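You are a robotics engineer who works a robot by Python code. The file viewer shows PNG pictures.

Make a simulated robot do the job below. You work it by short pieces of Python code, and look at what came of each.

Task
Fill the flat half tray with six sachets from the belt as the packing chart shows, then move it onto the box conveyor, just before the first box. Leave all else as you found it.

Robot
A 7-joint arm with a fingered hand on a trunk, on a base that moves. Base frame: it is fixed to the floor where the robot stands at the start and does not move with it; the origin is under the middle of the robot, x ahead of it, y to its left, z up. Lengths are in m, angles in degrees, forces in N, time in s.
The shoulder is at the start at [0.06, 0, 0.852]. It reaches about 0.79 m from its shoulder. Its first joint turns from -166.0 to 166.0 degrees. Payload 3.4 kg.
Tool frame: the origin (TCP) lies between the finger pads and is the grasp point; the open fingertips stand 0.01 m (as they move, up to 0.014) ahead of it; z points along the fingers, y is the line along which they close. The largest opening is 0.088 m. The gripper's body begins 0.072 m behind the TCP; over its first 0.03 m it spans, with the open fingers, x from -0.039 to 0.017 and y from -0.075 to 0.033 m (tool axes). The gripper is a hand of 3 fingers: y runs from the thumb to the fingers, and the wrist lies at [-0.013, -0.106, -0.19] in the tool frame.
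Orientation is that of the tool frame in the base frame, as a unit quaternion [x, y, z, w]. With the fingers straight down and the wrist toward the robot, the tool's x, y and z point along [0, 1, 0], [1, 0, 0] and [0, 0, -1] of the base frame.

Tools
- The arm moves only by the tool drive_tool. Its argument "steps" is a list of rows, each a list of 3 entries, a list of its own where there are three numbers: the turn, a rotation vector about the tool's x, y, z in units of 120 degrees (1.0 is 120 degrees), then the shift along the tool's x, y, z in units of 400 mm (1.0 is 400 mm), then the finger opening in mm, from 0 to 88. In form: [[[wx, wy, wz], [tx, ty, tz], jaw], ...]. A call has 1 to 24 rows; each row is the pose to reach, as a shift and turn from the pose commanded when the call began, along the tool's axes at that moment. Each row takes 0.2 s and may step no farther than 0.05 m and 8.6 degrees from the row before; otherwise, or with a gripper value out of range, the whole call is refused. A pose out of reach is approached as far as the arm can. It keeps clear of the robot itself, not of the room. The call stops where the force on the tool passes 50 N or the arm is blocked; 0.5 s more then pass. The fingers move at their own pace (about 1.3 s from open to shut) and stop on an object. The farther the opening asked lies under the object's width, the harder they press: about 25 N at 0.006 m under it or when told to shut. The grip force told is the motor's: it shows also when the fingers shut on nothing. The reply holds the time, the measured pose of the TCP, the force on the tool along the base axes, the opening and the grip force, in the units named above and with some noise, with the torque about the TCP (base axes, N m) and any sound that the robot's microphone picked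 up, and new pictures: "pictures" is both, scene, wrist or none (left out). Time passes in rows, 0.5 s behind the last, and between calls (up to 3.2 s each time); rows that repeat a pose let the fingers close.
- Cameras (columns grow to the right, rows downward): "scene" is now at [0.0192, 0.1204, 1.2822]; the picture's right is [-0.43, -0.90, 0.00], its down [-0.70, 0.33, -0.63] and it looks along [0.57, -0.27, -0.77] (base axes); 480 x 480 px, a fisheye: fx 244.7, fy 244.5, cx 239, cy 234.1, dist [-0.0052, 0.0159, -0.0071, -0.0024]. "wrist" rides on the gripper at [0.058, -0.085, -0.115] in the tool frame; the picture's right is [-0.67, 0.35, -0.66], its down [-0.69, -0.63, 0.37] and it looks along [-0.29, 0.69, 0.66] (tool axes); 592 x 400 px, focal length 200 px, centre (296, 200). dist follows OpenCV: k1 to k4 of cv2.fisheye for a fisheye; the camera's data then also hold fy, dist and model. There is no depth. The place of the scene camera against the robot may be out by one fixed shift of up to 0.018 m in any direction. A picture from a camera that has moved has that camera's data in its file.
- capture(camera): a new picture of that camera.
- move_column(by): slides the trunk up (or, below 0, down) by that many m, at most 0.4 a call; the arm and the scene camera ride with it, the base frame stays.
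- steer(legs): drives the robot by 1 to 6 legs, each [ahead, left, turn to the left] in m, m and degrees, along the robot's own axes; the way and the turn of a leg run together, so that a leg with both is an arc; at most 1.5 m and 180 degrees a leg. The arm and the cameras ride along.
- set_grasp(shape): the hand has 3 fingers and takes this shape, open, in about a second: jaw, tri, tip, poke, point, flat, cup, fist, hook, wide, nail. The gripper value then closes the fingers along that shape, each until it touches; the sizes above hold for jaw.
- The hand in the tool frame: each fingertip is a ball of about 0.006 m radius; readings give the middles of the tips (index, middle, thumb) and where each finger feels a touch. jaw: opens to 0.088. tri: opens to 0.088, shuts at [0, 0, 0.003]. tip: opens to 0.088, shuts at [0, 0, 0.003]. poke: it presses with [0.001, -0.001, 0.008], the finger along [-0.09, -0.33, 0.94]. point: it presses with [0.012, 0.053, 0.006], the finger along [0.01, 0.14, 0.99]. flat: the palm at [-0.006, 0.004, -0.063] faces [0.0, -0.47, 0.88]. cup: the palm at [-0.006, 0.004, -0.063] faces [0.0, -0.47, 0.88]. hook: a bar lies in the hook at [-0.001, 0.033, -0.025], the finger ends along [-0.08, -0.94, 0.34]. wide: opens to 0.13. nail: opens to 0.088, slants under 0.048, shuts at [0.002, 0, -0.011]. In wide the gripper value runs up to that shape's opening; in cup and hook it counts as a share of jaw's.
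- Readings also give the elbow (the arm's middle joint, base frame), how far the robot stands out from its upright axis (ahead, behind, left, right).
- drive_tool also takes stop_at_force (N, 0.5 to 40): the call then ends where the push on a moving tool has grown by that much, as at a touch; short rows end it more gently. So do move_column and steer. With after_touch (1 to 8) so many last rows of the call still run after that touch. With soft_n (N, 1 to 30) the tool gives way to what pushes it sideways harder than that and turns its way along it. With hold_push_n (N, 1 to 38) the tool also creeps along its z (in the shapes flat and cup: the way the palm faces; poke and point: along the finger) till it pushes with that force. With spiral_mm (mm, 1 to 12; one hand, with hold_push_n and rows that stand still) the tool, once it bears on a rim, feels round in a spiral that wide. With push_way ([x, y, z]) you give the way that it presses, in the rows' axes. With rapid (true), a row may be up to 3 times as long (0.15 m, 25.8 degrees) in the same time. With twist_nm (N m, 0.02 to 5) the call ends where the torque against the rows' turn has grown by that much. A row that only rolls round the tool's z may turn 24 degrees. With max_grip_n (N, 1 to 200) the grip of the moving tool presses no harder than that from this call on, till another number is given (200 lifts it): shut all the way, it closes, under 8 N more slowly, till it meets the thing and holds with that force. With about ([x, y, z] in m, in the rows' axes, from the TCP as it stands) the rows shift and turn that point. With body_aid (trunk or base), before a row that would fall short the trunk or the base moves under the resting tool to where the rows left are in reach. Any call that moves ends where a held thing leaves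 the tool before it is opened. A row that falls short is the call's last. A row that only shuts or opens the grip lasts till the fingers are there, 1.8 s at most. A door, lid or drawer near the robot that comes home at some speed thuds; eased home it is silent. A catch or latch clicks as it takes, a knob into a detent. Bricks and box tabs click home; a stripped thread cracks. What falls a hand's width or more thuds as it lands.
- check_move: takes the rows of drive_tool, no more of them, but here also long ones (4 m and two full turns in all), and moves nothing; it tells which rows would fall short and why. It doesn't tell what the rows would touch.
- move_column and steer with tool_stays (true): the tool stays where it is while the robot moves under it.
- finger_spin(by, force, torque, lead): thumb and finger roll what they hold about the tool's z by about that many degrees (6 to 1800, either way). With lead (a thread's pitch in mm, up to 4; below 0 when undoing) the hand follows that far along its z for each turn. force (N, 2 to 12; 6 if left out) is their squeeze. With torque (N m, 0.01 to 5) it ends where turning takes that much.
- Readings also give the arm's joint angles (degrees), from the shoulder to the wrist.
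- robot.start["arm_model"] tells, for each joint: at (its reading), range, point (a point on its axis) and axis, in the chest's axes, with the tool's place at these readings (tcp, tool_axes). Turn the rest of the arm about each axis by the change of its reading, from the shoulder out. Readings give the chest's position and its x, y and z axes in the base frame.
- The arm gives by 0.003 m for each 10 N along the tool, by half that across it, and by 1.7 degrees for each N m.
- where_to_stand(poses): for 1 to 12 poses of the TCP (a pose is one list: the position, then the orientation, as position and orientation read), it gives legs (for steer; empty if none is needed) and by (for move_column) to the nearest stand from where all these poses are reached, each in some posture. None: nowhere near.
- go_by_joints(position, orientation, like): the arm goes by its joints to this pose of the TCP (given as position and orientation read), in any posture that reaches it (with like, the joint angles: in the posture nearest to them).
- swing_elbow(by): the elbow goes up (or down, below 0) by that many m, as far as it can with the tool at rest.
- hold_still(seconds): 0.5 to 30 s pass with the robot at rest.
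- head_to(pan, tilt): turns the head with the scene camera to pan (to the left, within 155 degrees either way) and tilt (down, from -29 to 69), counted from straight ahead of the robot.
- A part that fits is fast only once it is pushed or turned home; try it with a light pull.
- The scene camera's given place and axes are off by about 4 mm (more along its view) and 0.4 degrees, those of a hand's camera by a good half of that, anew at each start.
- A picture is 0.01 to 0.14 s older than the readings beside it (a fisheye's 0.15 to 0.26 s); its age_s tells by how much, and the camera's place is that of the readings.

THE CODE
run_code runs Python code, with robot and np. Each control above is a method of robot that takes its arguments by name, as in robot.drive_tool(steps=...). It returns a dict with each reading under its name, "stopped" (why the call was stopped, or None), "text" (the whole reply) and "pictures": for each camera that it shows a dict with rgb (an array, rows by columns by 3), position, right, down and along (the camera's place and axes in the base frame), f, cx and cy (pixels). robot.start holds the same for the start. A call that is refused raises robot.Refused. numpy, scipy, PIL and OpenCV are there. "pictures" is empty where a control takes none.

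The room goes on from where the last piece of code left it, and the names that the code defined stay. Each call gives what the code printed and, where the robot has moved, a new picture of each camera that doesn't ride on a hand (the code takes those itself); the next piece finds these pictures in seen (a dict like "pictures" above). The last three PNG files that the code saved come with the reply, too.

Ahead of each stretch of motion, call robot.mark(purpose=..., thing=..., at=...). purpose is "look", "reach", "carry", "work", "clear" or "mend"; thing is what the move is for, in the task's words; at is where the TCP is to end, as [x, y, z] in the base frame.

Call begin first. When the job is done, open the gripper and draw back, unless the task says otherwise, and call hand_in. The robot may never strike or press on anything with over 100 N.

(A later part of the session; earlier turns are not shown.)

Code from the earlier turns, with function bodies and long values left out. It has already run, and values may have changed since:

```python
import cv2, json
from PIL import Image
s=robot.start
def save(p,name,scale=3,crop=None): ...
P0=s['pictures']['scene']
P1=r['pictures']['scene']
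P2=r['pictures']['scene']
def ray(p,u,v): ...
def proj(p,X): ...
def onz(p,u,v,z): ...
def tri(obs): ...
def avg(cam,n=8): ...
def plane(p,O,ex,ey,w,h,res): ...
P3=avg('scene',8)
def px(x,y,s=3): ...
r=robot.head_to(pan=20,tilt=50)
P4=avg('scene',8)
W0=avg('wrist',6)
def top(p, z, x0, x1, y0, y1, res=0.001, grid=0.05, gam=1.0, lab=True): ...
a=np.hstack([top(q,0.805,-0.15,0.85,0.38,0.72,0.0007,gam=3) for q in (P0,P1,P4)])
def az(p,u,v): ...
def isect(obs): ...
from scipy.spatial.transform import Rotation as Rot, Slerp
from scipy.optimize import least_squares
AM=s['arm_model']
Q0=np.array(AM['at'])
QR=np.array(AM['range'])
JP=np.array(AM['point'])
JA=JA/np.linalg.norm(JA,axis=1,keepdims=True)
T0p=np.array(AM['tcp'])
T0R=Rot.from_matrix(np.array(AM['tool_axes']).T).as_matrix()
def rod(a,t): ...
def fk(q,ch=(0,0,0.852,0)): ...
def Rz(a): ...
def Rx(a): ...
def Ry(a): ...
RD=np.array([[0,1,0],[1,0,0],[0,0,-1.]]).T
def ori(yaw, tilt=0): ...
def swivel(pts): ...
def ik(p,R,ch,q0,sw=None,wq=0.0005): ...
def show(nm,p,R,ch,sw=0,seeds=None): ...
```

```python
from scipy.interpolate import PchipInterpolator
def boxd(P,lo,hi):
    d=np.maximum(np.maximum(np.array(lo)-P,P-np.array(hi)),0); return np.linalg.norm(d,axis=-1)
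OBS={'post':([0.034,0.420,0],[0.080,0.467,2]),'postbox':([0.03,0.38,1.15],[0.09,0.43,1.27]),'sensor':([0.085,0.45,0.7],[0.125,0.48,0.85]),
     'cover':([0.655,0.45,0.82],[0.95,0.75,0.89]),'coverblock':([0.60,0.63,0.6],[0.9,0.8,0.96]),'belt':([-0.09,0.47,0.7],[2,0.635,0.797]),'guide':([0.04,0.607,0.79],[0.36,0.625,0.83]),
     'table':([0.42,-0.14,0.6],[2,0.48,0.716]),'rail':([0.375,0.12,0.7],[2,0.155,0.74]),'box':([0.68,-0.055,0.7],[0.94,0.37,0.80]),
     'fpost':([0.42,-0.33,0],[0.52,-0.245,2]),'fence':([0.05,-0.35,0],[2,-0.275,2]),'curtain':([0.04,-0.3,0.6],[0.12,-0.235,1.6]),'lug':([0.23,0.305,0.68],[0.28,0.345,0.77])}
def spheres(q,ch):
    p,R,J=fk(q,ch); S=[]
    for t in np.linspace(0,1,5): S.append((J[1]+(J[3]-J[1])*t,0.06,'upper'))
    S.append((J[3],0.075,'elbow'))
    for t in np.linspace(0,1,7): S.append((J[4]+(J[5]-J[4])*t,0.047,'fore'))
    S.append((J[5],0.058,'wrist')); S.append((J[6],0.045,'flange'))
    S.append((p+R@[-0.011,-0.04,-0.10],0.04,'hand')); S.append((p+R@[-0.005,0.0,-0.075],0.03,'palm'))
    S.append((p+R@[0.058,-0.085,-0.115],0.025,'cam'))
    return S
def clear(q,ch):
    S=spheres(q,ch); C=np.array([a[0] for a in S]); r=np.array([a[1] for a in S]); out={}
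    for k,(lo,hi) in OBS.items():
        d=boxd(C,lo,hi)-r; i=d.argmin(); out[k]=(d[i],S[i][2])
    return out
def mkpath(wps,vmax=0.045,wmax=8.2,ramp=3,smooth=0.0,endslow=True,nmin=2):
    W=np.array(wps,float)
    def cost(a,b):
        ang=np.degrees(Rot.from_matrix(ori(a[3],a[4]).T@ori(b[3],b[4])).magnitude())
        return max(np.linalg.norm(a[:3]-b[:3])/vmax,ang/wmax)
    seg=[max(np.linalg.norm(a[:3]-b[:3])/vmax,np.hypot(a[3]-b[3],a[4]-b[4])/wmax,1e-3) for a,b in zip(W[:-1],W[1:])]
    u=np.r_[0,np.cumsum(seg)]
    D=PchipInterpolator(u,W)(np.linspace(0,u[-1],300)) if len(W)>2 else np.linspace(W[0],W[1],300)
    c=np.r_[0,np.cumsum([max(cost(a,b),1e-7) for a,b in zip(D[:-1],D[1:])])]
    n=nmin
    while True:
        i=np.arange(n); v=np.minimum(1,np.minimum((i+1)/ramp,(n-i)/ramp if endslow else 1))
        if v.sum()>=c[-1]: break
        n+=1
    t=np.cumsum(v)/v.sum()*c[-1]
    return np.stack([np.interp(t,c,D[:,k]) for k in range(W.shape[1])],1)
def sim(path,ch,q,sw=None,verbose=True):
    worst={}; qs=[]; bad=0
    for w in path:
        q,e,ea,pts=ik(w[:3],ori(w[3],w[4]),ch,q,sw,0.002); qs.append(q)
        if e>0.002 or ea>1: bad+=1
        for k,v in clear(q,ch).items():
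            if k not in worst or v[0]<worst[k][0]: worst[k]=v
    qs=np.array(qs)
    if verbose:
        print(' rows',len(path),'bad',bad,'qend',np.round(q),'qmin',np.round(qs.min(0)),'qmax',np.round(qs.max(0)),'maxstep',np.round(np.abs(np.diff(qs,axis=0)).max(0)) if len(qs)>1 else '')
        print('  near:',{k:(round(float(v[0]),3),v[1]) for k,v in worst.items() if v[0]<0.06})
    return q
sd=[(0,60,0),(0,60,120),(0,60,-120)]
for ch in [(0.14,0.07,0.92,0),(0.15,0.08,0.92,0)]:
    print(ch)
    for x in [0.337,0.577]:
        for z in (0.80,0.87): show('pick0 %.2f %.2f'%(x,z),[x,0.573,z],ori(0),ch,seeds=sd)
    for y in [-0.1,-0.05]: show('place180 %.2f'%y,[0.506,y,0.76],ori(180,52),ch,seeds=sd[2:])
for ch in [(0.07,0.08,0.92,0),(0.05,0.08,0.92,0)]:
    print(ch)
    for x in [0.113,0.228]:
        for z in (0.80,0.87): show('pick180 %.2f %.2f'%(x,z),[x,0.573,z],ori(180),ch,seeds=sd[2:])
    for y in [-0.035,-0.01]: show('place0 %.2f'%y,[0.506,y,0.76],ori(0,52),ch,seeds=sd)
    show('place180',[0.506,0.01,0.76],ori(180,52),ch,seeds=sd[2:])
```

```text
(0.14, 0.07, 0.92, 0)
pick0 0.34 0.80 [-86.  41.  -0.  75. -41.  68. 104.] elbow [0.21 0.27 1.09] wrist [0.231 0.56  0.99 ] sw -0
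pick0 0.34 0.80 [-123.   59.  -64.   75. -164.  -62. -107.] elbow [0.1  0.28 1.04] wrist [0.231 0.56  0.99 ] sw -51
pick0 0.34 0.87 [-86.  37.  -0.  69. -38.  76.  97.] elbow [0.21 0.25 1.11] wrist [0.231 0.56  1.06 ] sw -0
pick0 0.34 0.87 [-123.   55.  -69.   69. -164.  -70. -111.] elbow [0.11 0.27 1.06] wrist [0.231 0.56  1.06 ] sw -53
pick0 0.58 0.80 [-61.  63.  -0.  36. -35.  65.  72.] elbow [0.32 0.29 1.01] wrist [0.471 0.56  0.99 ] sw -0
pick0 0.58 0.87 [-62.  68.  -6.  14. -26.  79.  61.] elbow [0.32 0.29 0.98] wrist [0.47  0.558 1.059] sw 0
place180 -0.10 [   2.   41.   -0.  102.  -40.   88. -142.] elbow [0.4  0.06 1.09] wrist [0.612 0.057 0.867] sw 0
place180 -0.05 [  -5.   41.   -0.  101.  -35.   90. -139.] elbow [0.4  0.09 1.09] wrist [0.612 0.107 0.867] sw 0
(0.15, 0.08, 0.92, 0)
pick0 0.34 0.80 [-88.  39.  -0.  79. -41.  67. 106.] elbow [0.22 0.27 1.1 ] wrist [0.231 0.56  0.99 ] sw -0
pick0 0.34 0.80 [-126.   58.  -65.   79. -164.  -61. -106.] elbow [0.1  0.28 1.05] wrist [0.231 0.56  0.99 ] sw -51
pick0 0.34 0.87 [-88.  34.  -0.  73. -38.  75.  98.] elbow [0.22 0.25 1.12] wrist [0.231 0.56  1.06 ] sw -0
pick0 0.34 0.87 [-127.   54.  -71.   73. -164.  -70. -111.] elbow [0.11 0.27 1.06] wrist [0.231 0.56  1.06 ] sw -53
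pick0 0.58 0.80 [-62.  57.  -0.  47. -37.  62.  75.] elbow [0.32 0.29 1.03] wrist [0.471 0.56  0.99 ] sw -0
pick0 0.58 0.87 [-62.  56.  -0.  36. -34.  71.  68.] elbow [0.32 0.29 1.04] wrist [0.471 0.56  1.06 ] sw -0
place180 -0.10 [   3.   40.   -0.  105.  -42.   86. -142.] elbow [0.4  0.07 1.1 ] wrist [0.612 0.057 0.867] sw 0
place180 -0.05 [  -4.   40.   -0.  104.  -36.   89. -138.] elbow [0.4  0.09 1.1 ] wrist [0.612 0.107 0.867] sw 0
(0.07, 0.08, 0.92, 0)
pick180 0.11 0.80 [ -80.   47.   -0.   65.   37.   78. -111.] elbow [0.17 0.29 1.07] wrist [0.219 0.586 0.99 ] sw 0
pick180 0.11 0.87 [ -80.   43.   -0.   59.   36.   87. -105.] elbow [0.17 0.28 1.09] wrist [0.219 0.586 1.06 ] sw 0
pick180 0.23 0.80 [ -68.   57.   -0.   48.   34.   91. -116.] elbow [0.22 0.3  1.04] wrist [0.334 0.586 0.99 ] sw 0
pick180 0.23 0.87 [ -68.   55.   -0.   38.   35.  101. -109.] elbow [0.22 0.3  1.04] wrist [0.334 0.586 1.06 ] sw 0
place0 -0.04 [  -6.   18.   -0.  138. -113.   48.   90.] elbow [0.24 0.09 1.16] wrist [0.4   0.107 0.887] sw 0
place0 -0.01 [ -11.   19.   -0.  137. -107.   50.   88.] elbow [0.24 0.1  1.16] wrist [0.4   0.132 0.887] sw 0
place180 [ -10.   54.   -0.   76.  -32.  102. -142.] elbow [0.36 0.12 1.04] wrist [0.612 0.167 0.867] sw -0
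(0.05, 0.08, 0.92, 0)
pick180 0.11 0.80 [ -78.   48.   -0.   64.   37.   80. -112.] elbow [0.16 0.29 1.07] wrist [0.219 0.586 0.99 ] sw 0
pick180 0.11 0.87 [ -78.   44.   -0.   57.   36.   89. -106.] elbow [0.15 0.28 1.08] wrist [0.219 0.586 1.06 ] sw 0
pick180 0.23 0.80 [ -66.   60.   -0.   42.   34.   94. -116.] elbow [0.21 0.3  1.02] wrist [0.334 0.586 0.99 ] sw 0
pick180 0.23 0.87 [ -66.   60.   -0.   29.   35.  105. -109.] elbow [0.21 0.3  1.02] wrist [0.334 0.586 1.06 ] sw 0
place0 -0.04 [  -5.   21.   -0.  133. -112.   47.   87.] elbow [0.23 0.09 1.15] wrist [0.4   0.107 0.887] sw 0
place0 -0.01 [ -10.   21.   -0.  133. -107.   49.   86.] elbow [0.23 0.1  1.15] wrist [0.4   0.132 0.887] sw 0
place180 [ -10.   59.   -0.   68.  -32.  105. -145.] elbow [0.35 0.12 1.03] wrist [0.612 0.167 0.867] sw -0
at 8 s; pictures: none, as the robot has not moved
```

```python
LAST={'r':r}
def rd(n=3):
    rs=[robot.capture(camera='wrist') for _ in range(n)]
    return rs
def state(r=None):
    r=r or LAST['r']
    p=np.array(r['position'],float); R=Rot.from_quat(r['orientation']).as_matrix()
    cx=np.array(r['chest axes'])[0]; ch=(*r['chest position'],np.degrees(np.arctan2(cx[1],cx[0])))
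    return p,R,ch,np.array(r['joint angles'],float)
def brief(r):
    print('t',r['time_s'],'pos',r['position'],'q',r['orientation'],'F',r['ft_force'],'w',r['gripper_width'],'gf',r['grasp_force'],'stopped',r['stopped'])
    print('   joints',r['joint angles'],'elbow',r['elbow'],'chest',r['chest position'],'base',r['robot x, y, heading'])
    known=('time_s','position','orientation','ft_','gripper_width','grasp_force','shape','fingertips','joint angles','elbow','trunk travel','robot x','stands out','chest','head pan')
    for l in r['text'].split('\n'):
        if not l.startswith(known): print('   >>',l)
def rows_of(path,p,R):
    rows=[]
    for w in path:
        Rw=ori(w[3],w[4]); rv=np.degrees(Rot.from_matrix(R.T@Rw).as_rotvec())/120; t=R.T@(w[:3]-p)/0.4
        rows.append([[float(a) for a in rv],[float(a) for a in t],float(w[5])])
    return rows
CUR={'yaw':0.,'tilt':0.,'jaw':88.}
def here(): 
    p,R,ch,q=state(); return [*p,CUR['yaw'],CUR['tilt'],CUR['jaw']]
def run(path,**kw):
    p,R,ch,q=state()
    r=robot.drive_tool(steps=rows_of(path,p,R),**kw); LAST['r']=r
    CUR.update(yaw=path[-1][3],tilt=path[-1][4],jaw=path[-1][5]); brief(r); return r
def go(wps,pk={},**kw):
    path=mkpath([here()]+list(wps),**pk); assert len(path)<=24,len(path)
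    return run(path,**kw)
def do(f,**kw):
    r=f(**kw); LAST['r']=r; brief(r); return r
c=robot.capture(camera='wrist'); print(list(c.keys()))
p,R,ch,q=state()
path=mkpath([here(),[0.32,-0.14,0.87,0,0,88]])
sim(path,ch,q)
robot.mark(purpose='reach',thing='butter sachet on the belt',at=[0.577,0.57,0.80])
run(path)
W1=avg('wrist',4)
do(robot.steer,legs=[[0.15,0.08,0]])
W2=avg('wrist',6); P5=avg('scene',6)
save(W1,'a.png',2); save(W2,'b.png',2); save(P5,'c.png',3)
```

```text
['stopped', 'text', 'taken', 'pictures']
 rows 6 bad 0 qend [ 41. -28.  -3. 132.  30.  52. -57.] qmin [ 41. -28.  -4.  98.  28.  52. -57.] qmax [ 42.  -9.  -3. 132.  30.  66. -52.] maxstep [ 0.  5.  0. 10.  1.  4.  2.]
  near: {'fpost': (0.027, 'palm'), 'fence': (-0.003, 'wrist')}
t 9.9 pos [0.3188, -0.1399, 0.8686] q [0.707, 0.708, 0.0, 0.001] F [0.3, -0.2, 1.6] w 0.0876 gf 0.0 stopped None
   joints [39.7, -28.5, -3.8, 131.7, 29.3, 51.9, -56.7] elbow [-0.0159, 0.058, 1.0961] chest [-0.0005, 0.0004, 0.8521] base [0.0019, -0.0021, -0.0]
   >> joints allow a turn about the tool's z of: [20.0, -140.0]
t 11.4 pos [0.4714, -0.0608, 0.8702] q [0.707, 0.707, 0.001, 0.001] F [0.4, 0.0, 0.2] w 0.0876 gf 0.1 stopped None
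   joints [39.7, -28.3, -3.8, 131.6, 29.3, 51.9, -56.6] elbow [0.1373, 0.1405, 1.0963] chest [0.1514, 0.0793, 0.8509] base [0.1511, 0.0819, -0.3]
at 11 s; pictures: scene, a.png, b.png, c.png
```

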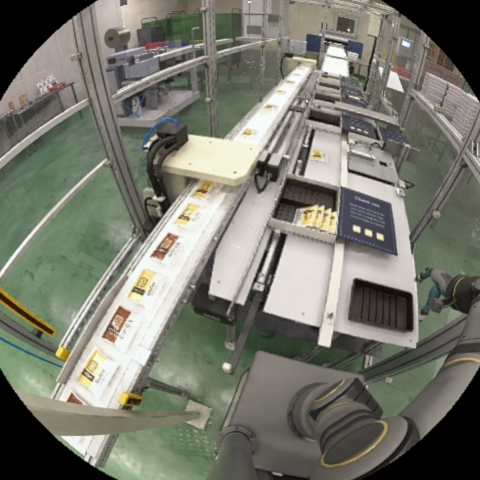

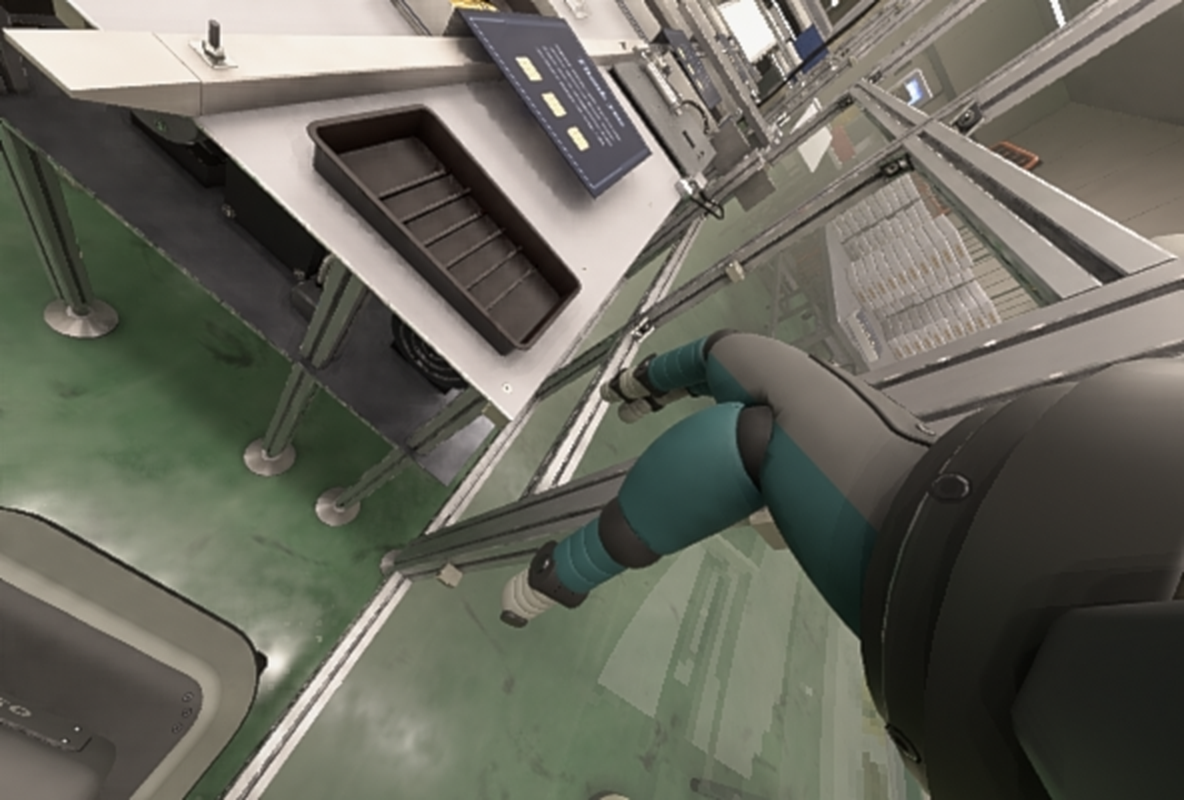

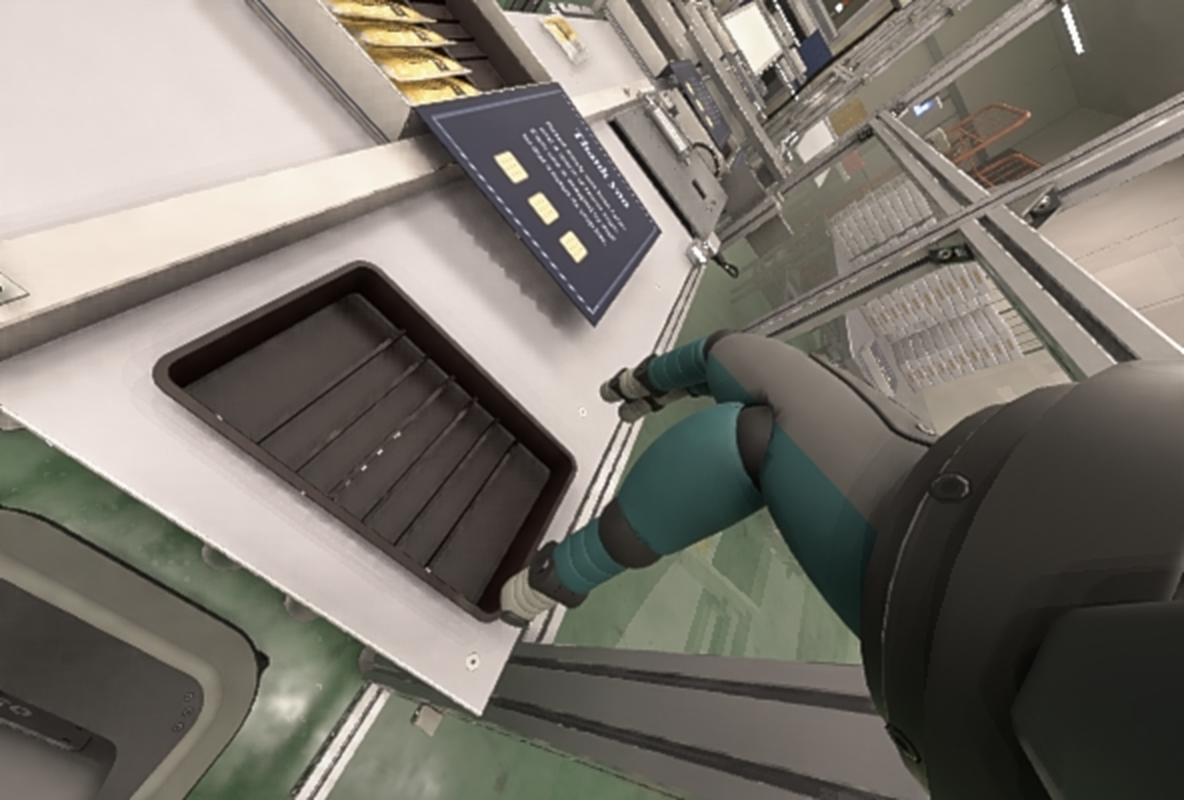

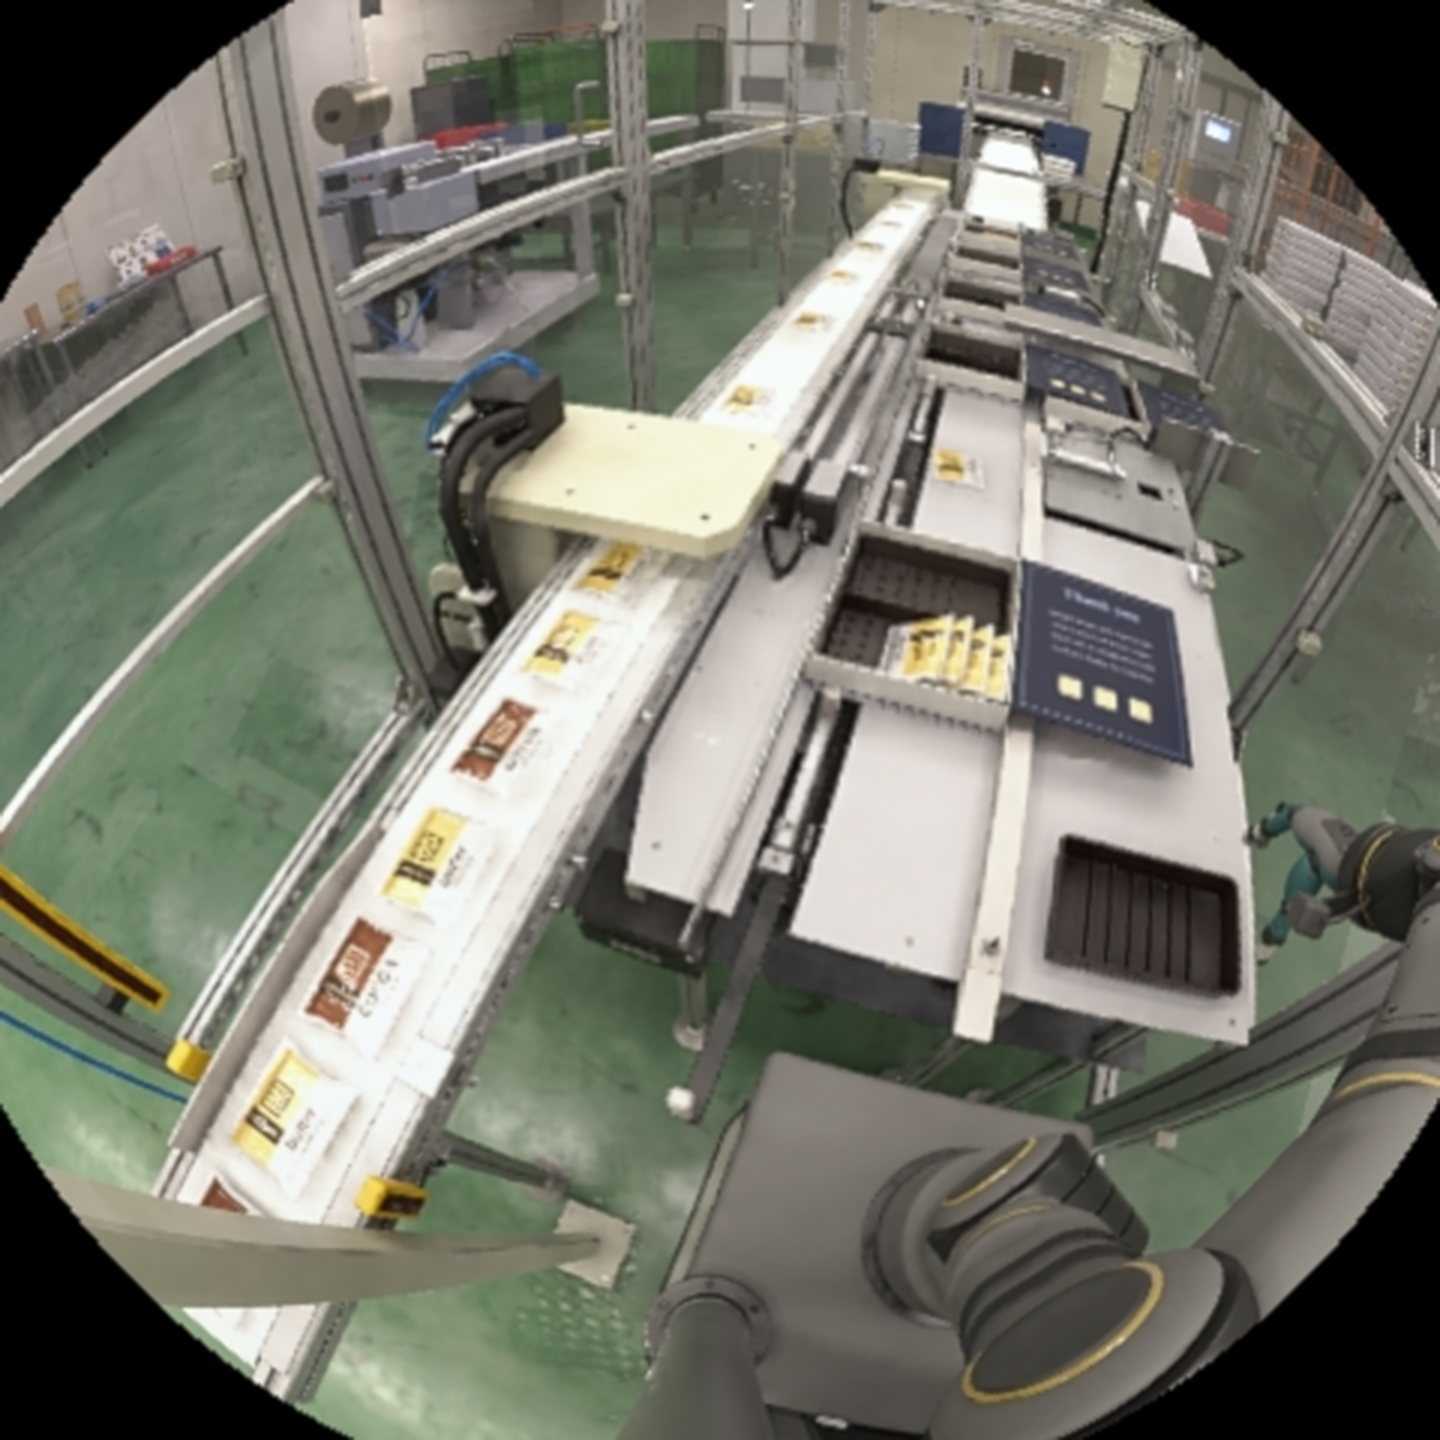

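```python
def w2(x,y): return px(x,y,2)
print('screw',tri([(W0,*w2(329,419)),(W1,*w2(506.5,387.5)),(W2,*w2(472.5,661))]))
print('screw2',tri([(W0,*w2(458,293)),(W1,*w2(584,268.5)),(W2,*w2(582.5,411.5))]))
print('corner',tri([(W0,*w2(333,455)),(W1,*w2(511,421)),(W2,*w2(480,716))]))
print('lid NR',tri([(W0,*w2(466,222)),(W1,*w2(594,198)),(W2,*w2(594,325))]))
print('lid FR',tri([(W0,*w2(557,173)),(W1,*w2(651,155)),(W2,*w2(662,230))]))
print('lid NL',tri([(W0,*w2(312,44)),(W1,*w2(455,9)),(W2,*w2(415,107))]))
print('bolt top',tri([(W1,*w2(213,21)),(P5,*px(996,943))]))
print('rail end',tri([(W1,*w2(32,29)),(P5,*px(954,1033))]),tri([(W1,*w2(73,92)),(P5,*px(992,1040))]))
ims=[top(q,0.75,0.40,0.62,-0.16,0.18,0.0004,0.02,gam=0.6) for q in (W0,W1,W2,P5)]
Image.fromarray(np.vstack([np.hstack(ims[:2]),np.hstack(ims[2:])])).save('a.png')
ims=[top(q,0.718,0.40,0.62,-0.16,0.18,0.0004,0.02,gam=0.6) for q in (W0,W1,W2,P5)]
Image.fromarray(np.vstack([np.hstack(ims[:2]),np.hstack(ims[2:])])).save('b.png')
```

```text
screw (array([ 0.4262, -0.1173,  0.7486]), [array([-0.5,  0.1]), array([-0.2,  0.1]), array([ 0.8, -0.4])])
screw2 (array([ 0.6163, -0.1014,  0.7492]), [array([-0.3, -0. ]), array([0. , 0.3]), array([ 0.4, -0.3])])
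corner (array([ 0.4088, -0.1373,  0.7449]), [array([-0.9, -0.5]), array([0.4, 0.9]), array([ 0.7, -0.8])])
lid NR (array([ 0.6626, -0.0566,  0.7862]), [array([-0.2,  0.5]), array([-0.2, -0.1]), array([ 0.6, -0.6])])
lid FR (array([ 0.8996, -0.059 ,  0.787 ]), [array([ 0.4, -0.1]), array([-0.2, -0.4]), array([-0.2,  0.5])])
lid NL (array([0.6706, 0.1424, 0.7918]), [array([-0.5, -0.4]), array([0.2, 0.9]), array([ 0.3, -0.6])])
bolt top (array([0.4304, 0.1319, 0.7835]), [array([-9.4,  1.2]), array([ 2.2, -3.1])])
rail end (array([0.3623, 0.1458, 0.7642]), [array([-18.3,   1.7]), array([ 2.6, -4.5])]) (array([0.3587, 0.1174, 0.7636]), [array([-8.8,  1.6]), array([ 1.3, -2.4])])
at 11 s; pictures: a.png, b.png
```

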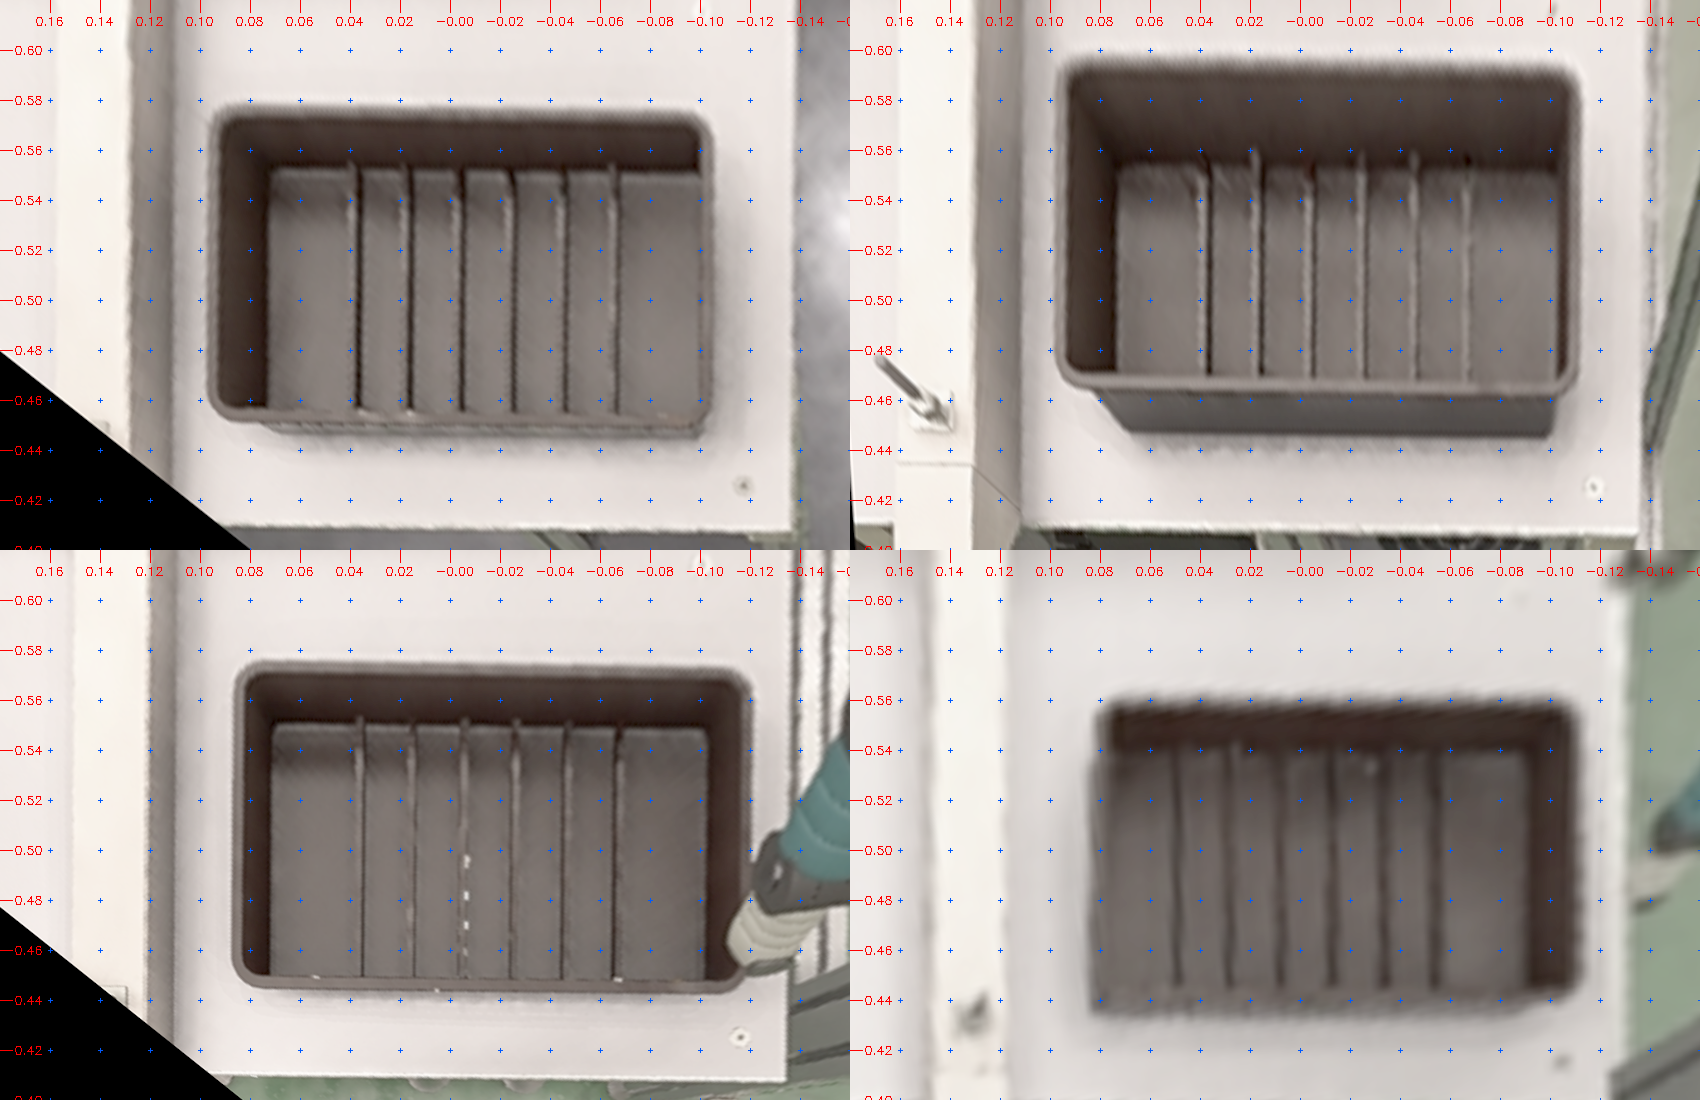

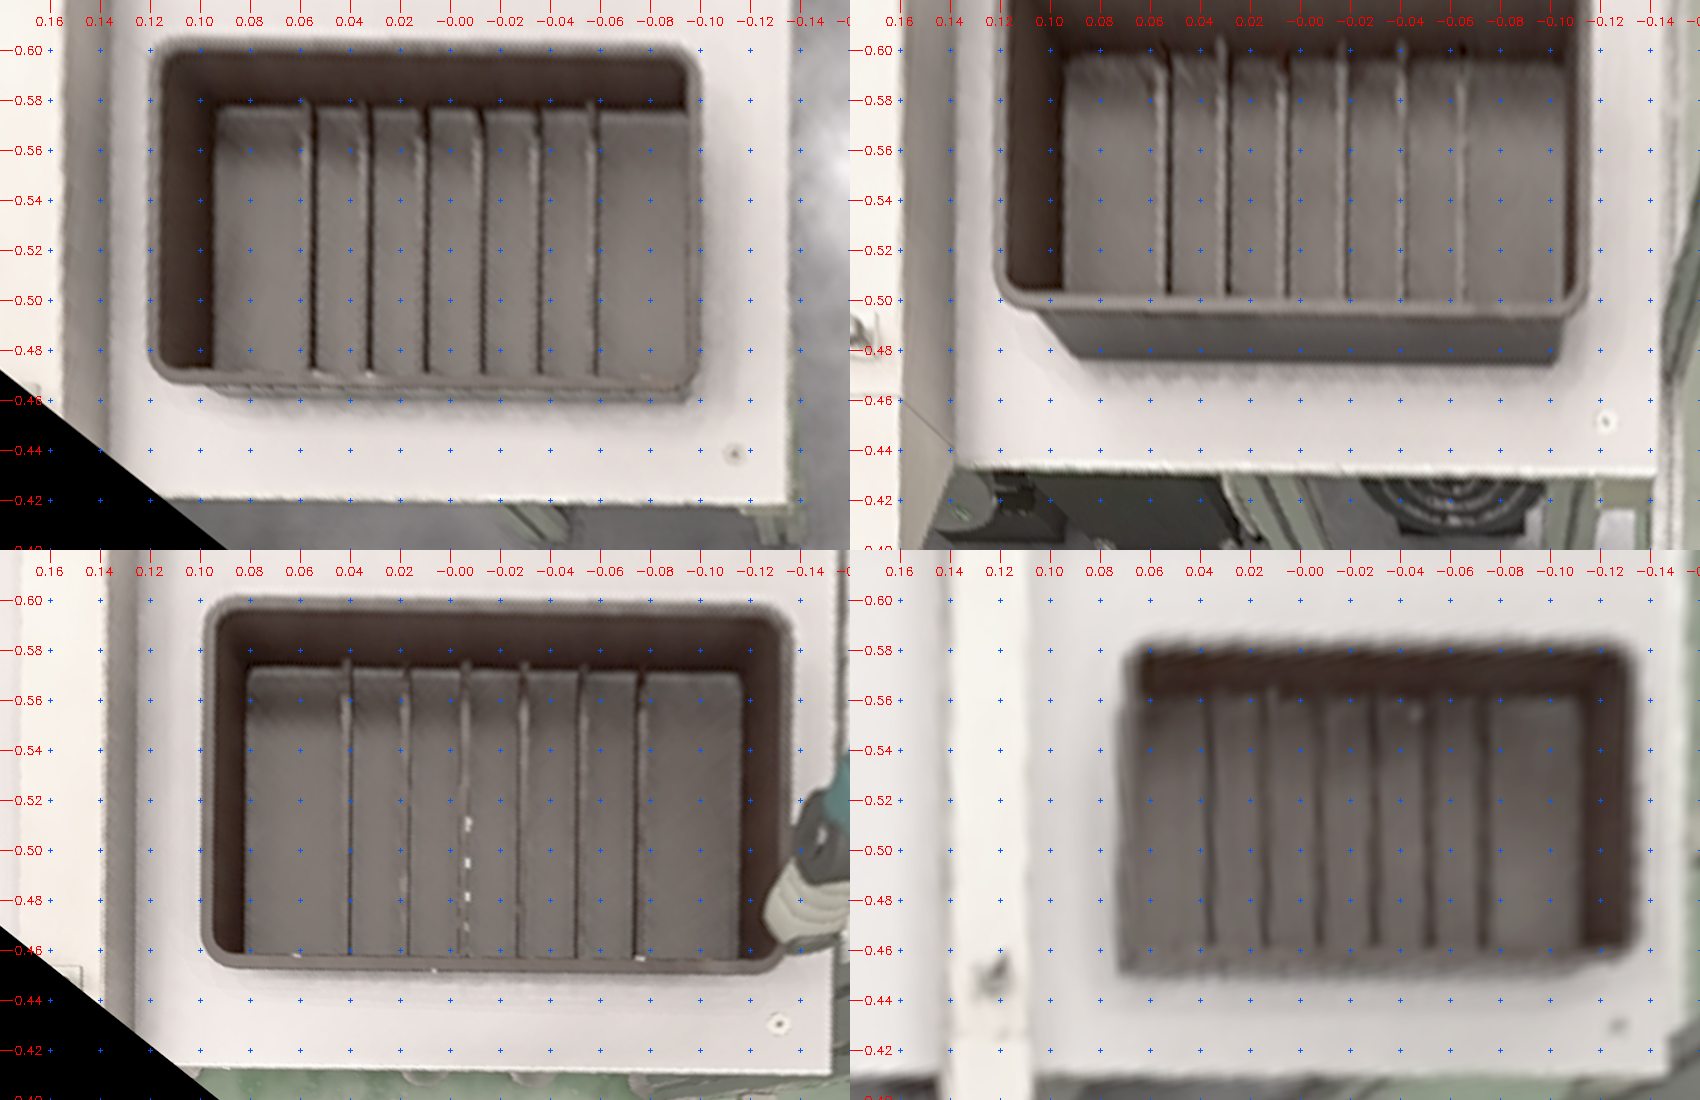

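```python
def corr(p,x):
    q=dict(p); B=np.stack([p['right'],p['down'],p['along']],1)
    if p.get('model')=='fisheye':
        q['position']=p['position']+x[0:3]; B=B@Rot.from_rotvec(x[3:6]).as_matrix()
    else:
        q['position']=p['position']+B@x[6:9]; B=B@Rot.from_rotvec(x[9:12]).as_matrix()
    q['right'],q['down'],q['along']=B.T; return q
FE={
'screw':[(W0,*w2(329,419)),(W1,*w2(506.5,387.5)),(W2,*w2(472.5,661)),(P0,*px(750,691)),(P2,*px(407,1247)),(P5,*px(1232,1022))],
'screw2':[(W0,*w2(458,293)),(W1,*w2(584,268.5)),(W2,*w2(582.5,411.5)),(P5,*px(1216,837))],
'corner':[(W0,*w2(333,455)),(W1,*w2(511,421)),(W2,*w2(480,716)),(P0,*px(775,698)),(P4,*px(1175,872)),(P2,*px(437,1250)),(P5,*px(1250,1044))],
'lidNR':[(W0,*w2(466,222)),(W1,*w2(594,198)),(W2,*w2(594,325)),(P0,*px(603,543)),(P4,*px(1115,637)),(P5,*px(1193,767)),(P2,*px(219,1128))],
'lidFR':[(W0,*w2(557,173)),(W1,*w2(651,155)),(W2,*w2(662,230)),(P0,*px(552,450)),(P4,*px(1108,518)),(P5,*px(1174,607)),(P2,*px(145,1029))],
'y1':[(W0,*w2(398,97)),(W1,*w2(528,69)),(W2,*w2(510,167)),(P0,*px(476,550)),(P4,*px(1001,572)),(P5,*px(1070,686)),(P2,*px(100,1153)),(P1,*px(1263,826))],
'y2':[(W0,*w2(426,131)),(W1,*w2(554,104)),(W2,*w2(543,208)),(P0,*px(509,541)),(P4,*px(1035,582)),(P5,*px(1106,698)),(P2,*px(130,1138)),(P1,*px(1290,845))],
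'y3':[(W0,*w2(454,164)),(W1,*w2(578,139)),(W2,*w2(573,247)),(P0,*px(542,531)),(P4,*px(1067,592)),(P5,*px(1141,710)),(P2,*px(160,1124)),(P1,*px(1318,864))],
'railL':[(W1,*w2(32,29)),(P5,*px(954,1033)),(P0,*px(508,832)),(P1,*px(1092,1062)),(P4,*px(894,829))],
'railR':[(W1,*w2(73,92)),(P5,*px(992,1040)),(P0,*px(540,822)),(P1,*px(1118,1080)),(P4,*px(927,839))],
'bolt':[(W1,*w2(213,21)),(P5,*px(996,943)),(P1,*px(1147,999))],
'foot2':[(W0,*w2(205,467)),(W1,*w2(269,457)),(P0,*px(640,965)),(P4,*px(875,1002)),(P1,*px(987,1205))],
'foot3':[(W0,*w2(275,517)),(W1,*w2(337,507)),(P0,*px(718,931)),(P4,*px(957,1023)),(P1,*px(1056,1252))],
'cocoa2':[(P0,*px(86,1095)),(P1,*px(616,847)),(P4,*px(373,777)),(P5,*px(348,974))],
'cocoa3':[(P0,*px(83,860)),(P1,*px(791,722)),(P4,*px(505,601)),(P5,*px(494,740))],
'lug':[(P0,*px(350,1013)),(P1,*px(850,1035)),(P4,*px(655,878)),(P5,*px(678,1098))],
'cscrew1':[(P0,*px(144,603)),(P4,*px(686,435)),(P5,*px(704,516))],
'cscrew2':[(P0,*px(72,575)),(P4,*px(572,418)),(P5,*px(570,491)),(P1,*px(897,557))],
}
def BA(FE,x0=None):
    def f(x):
        r=[]
        for k,ob in FE.items():
            _,e=tri2([(corr(p,x),u,v) for p,u,v in ob]); r+=list(np.ravel(e)/0.5)
        r+=list(x[0:3]/0.012)+list(x[3:6]/0.005)+list(x[6:9]/0.002)+list(x[9:12]/0.003)
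        return np.array(r)
    o=least_squares(f,np.zeros(12) if x0 is None else x0,loss='soft_l1',x_scale=0.005)
    return o.x
def tri2(obs):
    A=np.zeros((3,3)); b=np.zeros(3); ds=[ray(p,u,v) for p,u,v in obs]; X=None
    for it in range(2):
        A[:]=0;b[:]=0
        for (p,u,v),d in zip(obs,ds):
            w=1 if X is None else (p['f']/np.linalg.norm(X-p['position']))**2
            M=(np.eye(3)-np.outer(d,d))*w; A+=M; b+=M@p['position']
        X=np.linalg.solve(A,b)
    return X,np.array([proj(p,X)-[u,v] for p,u,v in obs])
XC=BA(FE); print(XC)
for k,ob in FE.items():
    X,e=tri2([(corr(p,XC),u,v) for p,u,v in ob]); print(k,X,np.round(np.linalg.norm(e,axis=1),1))
```

```text
[ 0.0134 -0.0151 -0.004   0.002   0.002   0.0051 -0.0002 -0.0001 -0.0003  0.0001 -0.0037 -0.0064]
screw [ 0.425  -0.1166  0.7488] [0.6 0.2 0.1 0.5 0.5 0.4]
screw2 [ 0.6124 -0.0999  0.7503] [0.5 0.5 0.4 0.8]
corner [ 0.4076 -0.1361  0.7463] [1.8 0.8 0.4 1.  1.3 1.4 1.4]
lidNR [ 0.6576 -0.0549  0.7868] [0.6 0.2 0.3 0.2 0.2 0.8 0.2]
lidFR [ 0.8909 -0.0567  0.7881] [0.6 0.6 0.9 1.4 1.  0.9 0.5]
y1 [0.7091 0.0808 0.7928] [0.2 0.4 0.3 0.7 0.6 0.4 0.1 0.5]
y2 [0.7076 0.0414 0.7921] [0.1 0.6 0.2 0.5 0.3 0.3 0.3 0.5]
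y3 [0.708  0.0017 0.7898] [0.3 0.4 0.4 0.2 0.4 0.3 0.5 0.2]
railL [0.3629 0.1371 0.7725] [5.2 1.4 0.7 1.  0.9]
railR [0.3588 0.1096 0.7733] [2.1 1.1 0.2 0.1 0.8]
bolt [0.4289 0.1239 0.792 ] [0.4 0.1 0.3]
foot2 [0.4867 0.0412 0.0141] [0.8 0.1 0.7 0.8 0.5]
foot3 [ 0.4865 -0.1157  0.0132] [0.5 0.1 0.9 0.5 0.5]
cocoa2 [0.2376 0.5491 0.8112] [0.9 0.2 0.4 0.3]
cocoa3 [0.463  0.5481 0.8114] [0.8 0.3 0.4 0.3]
lug [0.2607 0.3068 0.7646] [0.9 0.3 0.4 0.8]
cscrew1 [0.7495 0.4677 0.8573] [0.6 0.5 0.1]
cscrew2 [0.5574 0.4837 0.9953] [23.9  8.6  5.7  9.7]
at 11 s; pictures: none, as the robot has not moved
```

```python
FE.pop('cscrew2'); XC=BA(FE,XC); print(XC)
C=lambda p: corr(p,XC)
print('cover edge',tri2([(C(P4),*px(678,448)),(C(P5),*px(700,538)),(C(P1),*px(993,625))]))
print('cover L',tri2([(C(P4),*px(572,418)),(C(P5),*px(570,491))]))
print('post foot',[onz(C(P4),*px(*q),0.01) for q in [(535,1157),(598,1187),(622,1128),(570,1103)]],[onz(C(P5),*px(*q),0.01) for q in [(610,1288),(637,1226),(570,1200)]])
for nm,p,pts in [('P5 upper',P5,[(60,1185),(250,1215),(400,1232)]),('P5 lower',P5,[(200,1305),(330,1297),(450,1280)])]:
    print(nm,C(p)['position'][:2],[round(float(np.degrees(np.arctan2(*az(C(p),*q)[1][::-1]))),1) for q in pts])
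print('post +x+y edge',isect([(C(P5),250,1215),(C(P4),250,835)]))
print('post -x-y edge',isect([(C(P5),330,1297),(C(P4),230,925)]))
a=np.hstack([top(C(q),0.808,-0.1,0.8,0.38,0.68,0.0006,gam=3) for q in (P1,P4,P5)])
Image.fromarray(a).save('a.png')
save(P5,'b.png',10,(400,255,480,335))
```

```text
[ 0.0134 -0.0158 -0.004   0.0021  0.0011  0.0051 -0.0002 -0.0001 -0.0003  0.0002 -0.0037 -0.0065]
cover edge (array([0.7066, 0.458 , 0.8614]), array([[ 0.9028,  0.321 ],
       [-0.7081,  0.1988],
       [ 0.1145, -0.5592]]))
cover L (array([0.747 , 0.6187, 0.8589]), array([[ 0.3485, -0.0881],
       [-0.286 ,  0.0712]]))
post foot [array([0.019 , 0.4908, 0.01  ]), array([0.0145, 0.3742, 0.01  ]), array([0.1257, 0.3763, 0.01  ]), array([0.132 , 0.4745, 0.01  ])] [array([0.0121, 0.3718, 0.01  ]), array([0.1294, 0.3709, 0.01  ]), array([0.1277, 0.4875, 0.01  ])]
P5 upper [0.1886 0.2526] [118.9, 117.6, 117.9]
P5 lower [0.1886 0.2526] [129.4, 128.9, 128.2]
post +x+y edge [0.0961 0.4293]
post -x-y edge [0.0549 0.4184]
at 11 s; pictures: a.png, b.png
```

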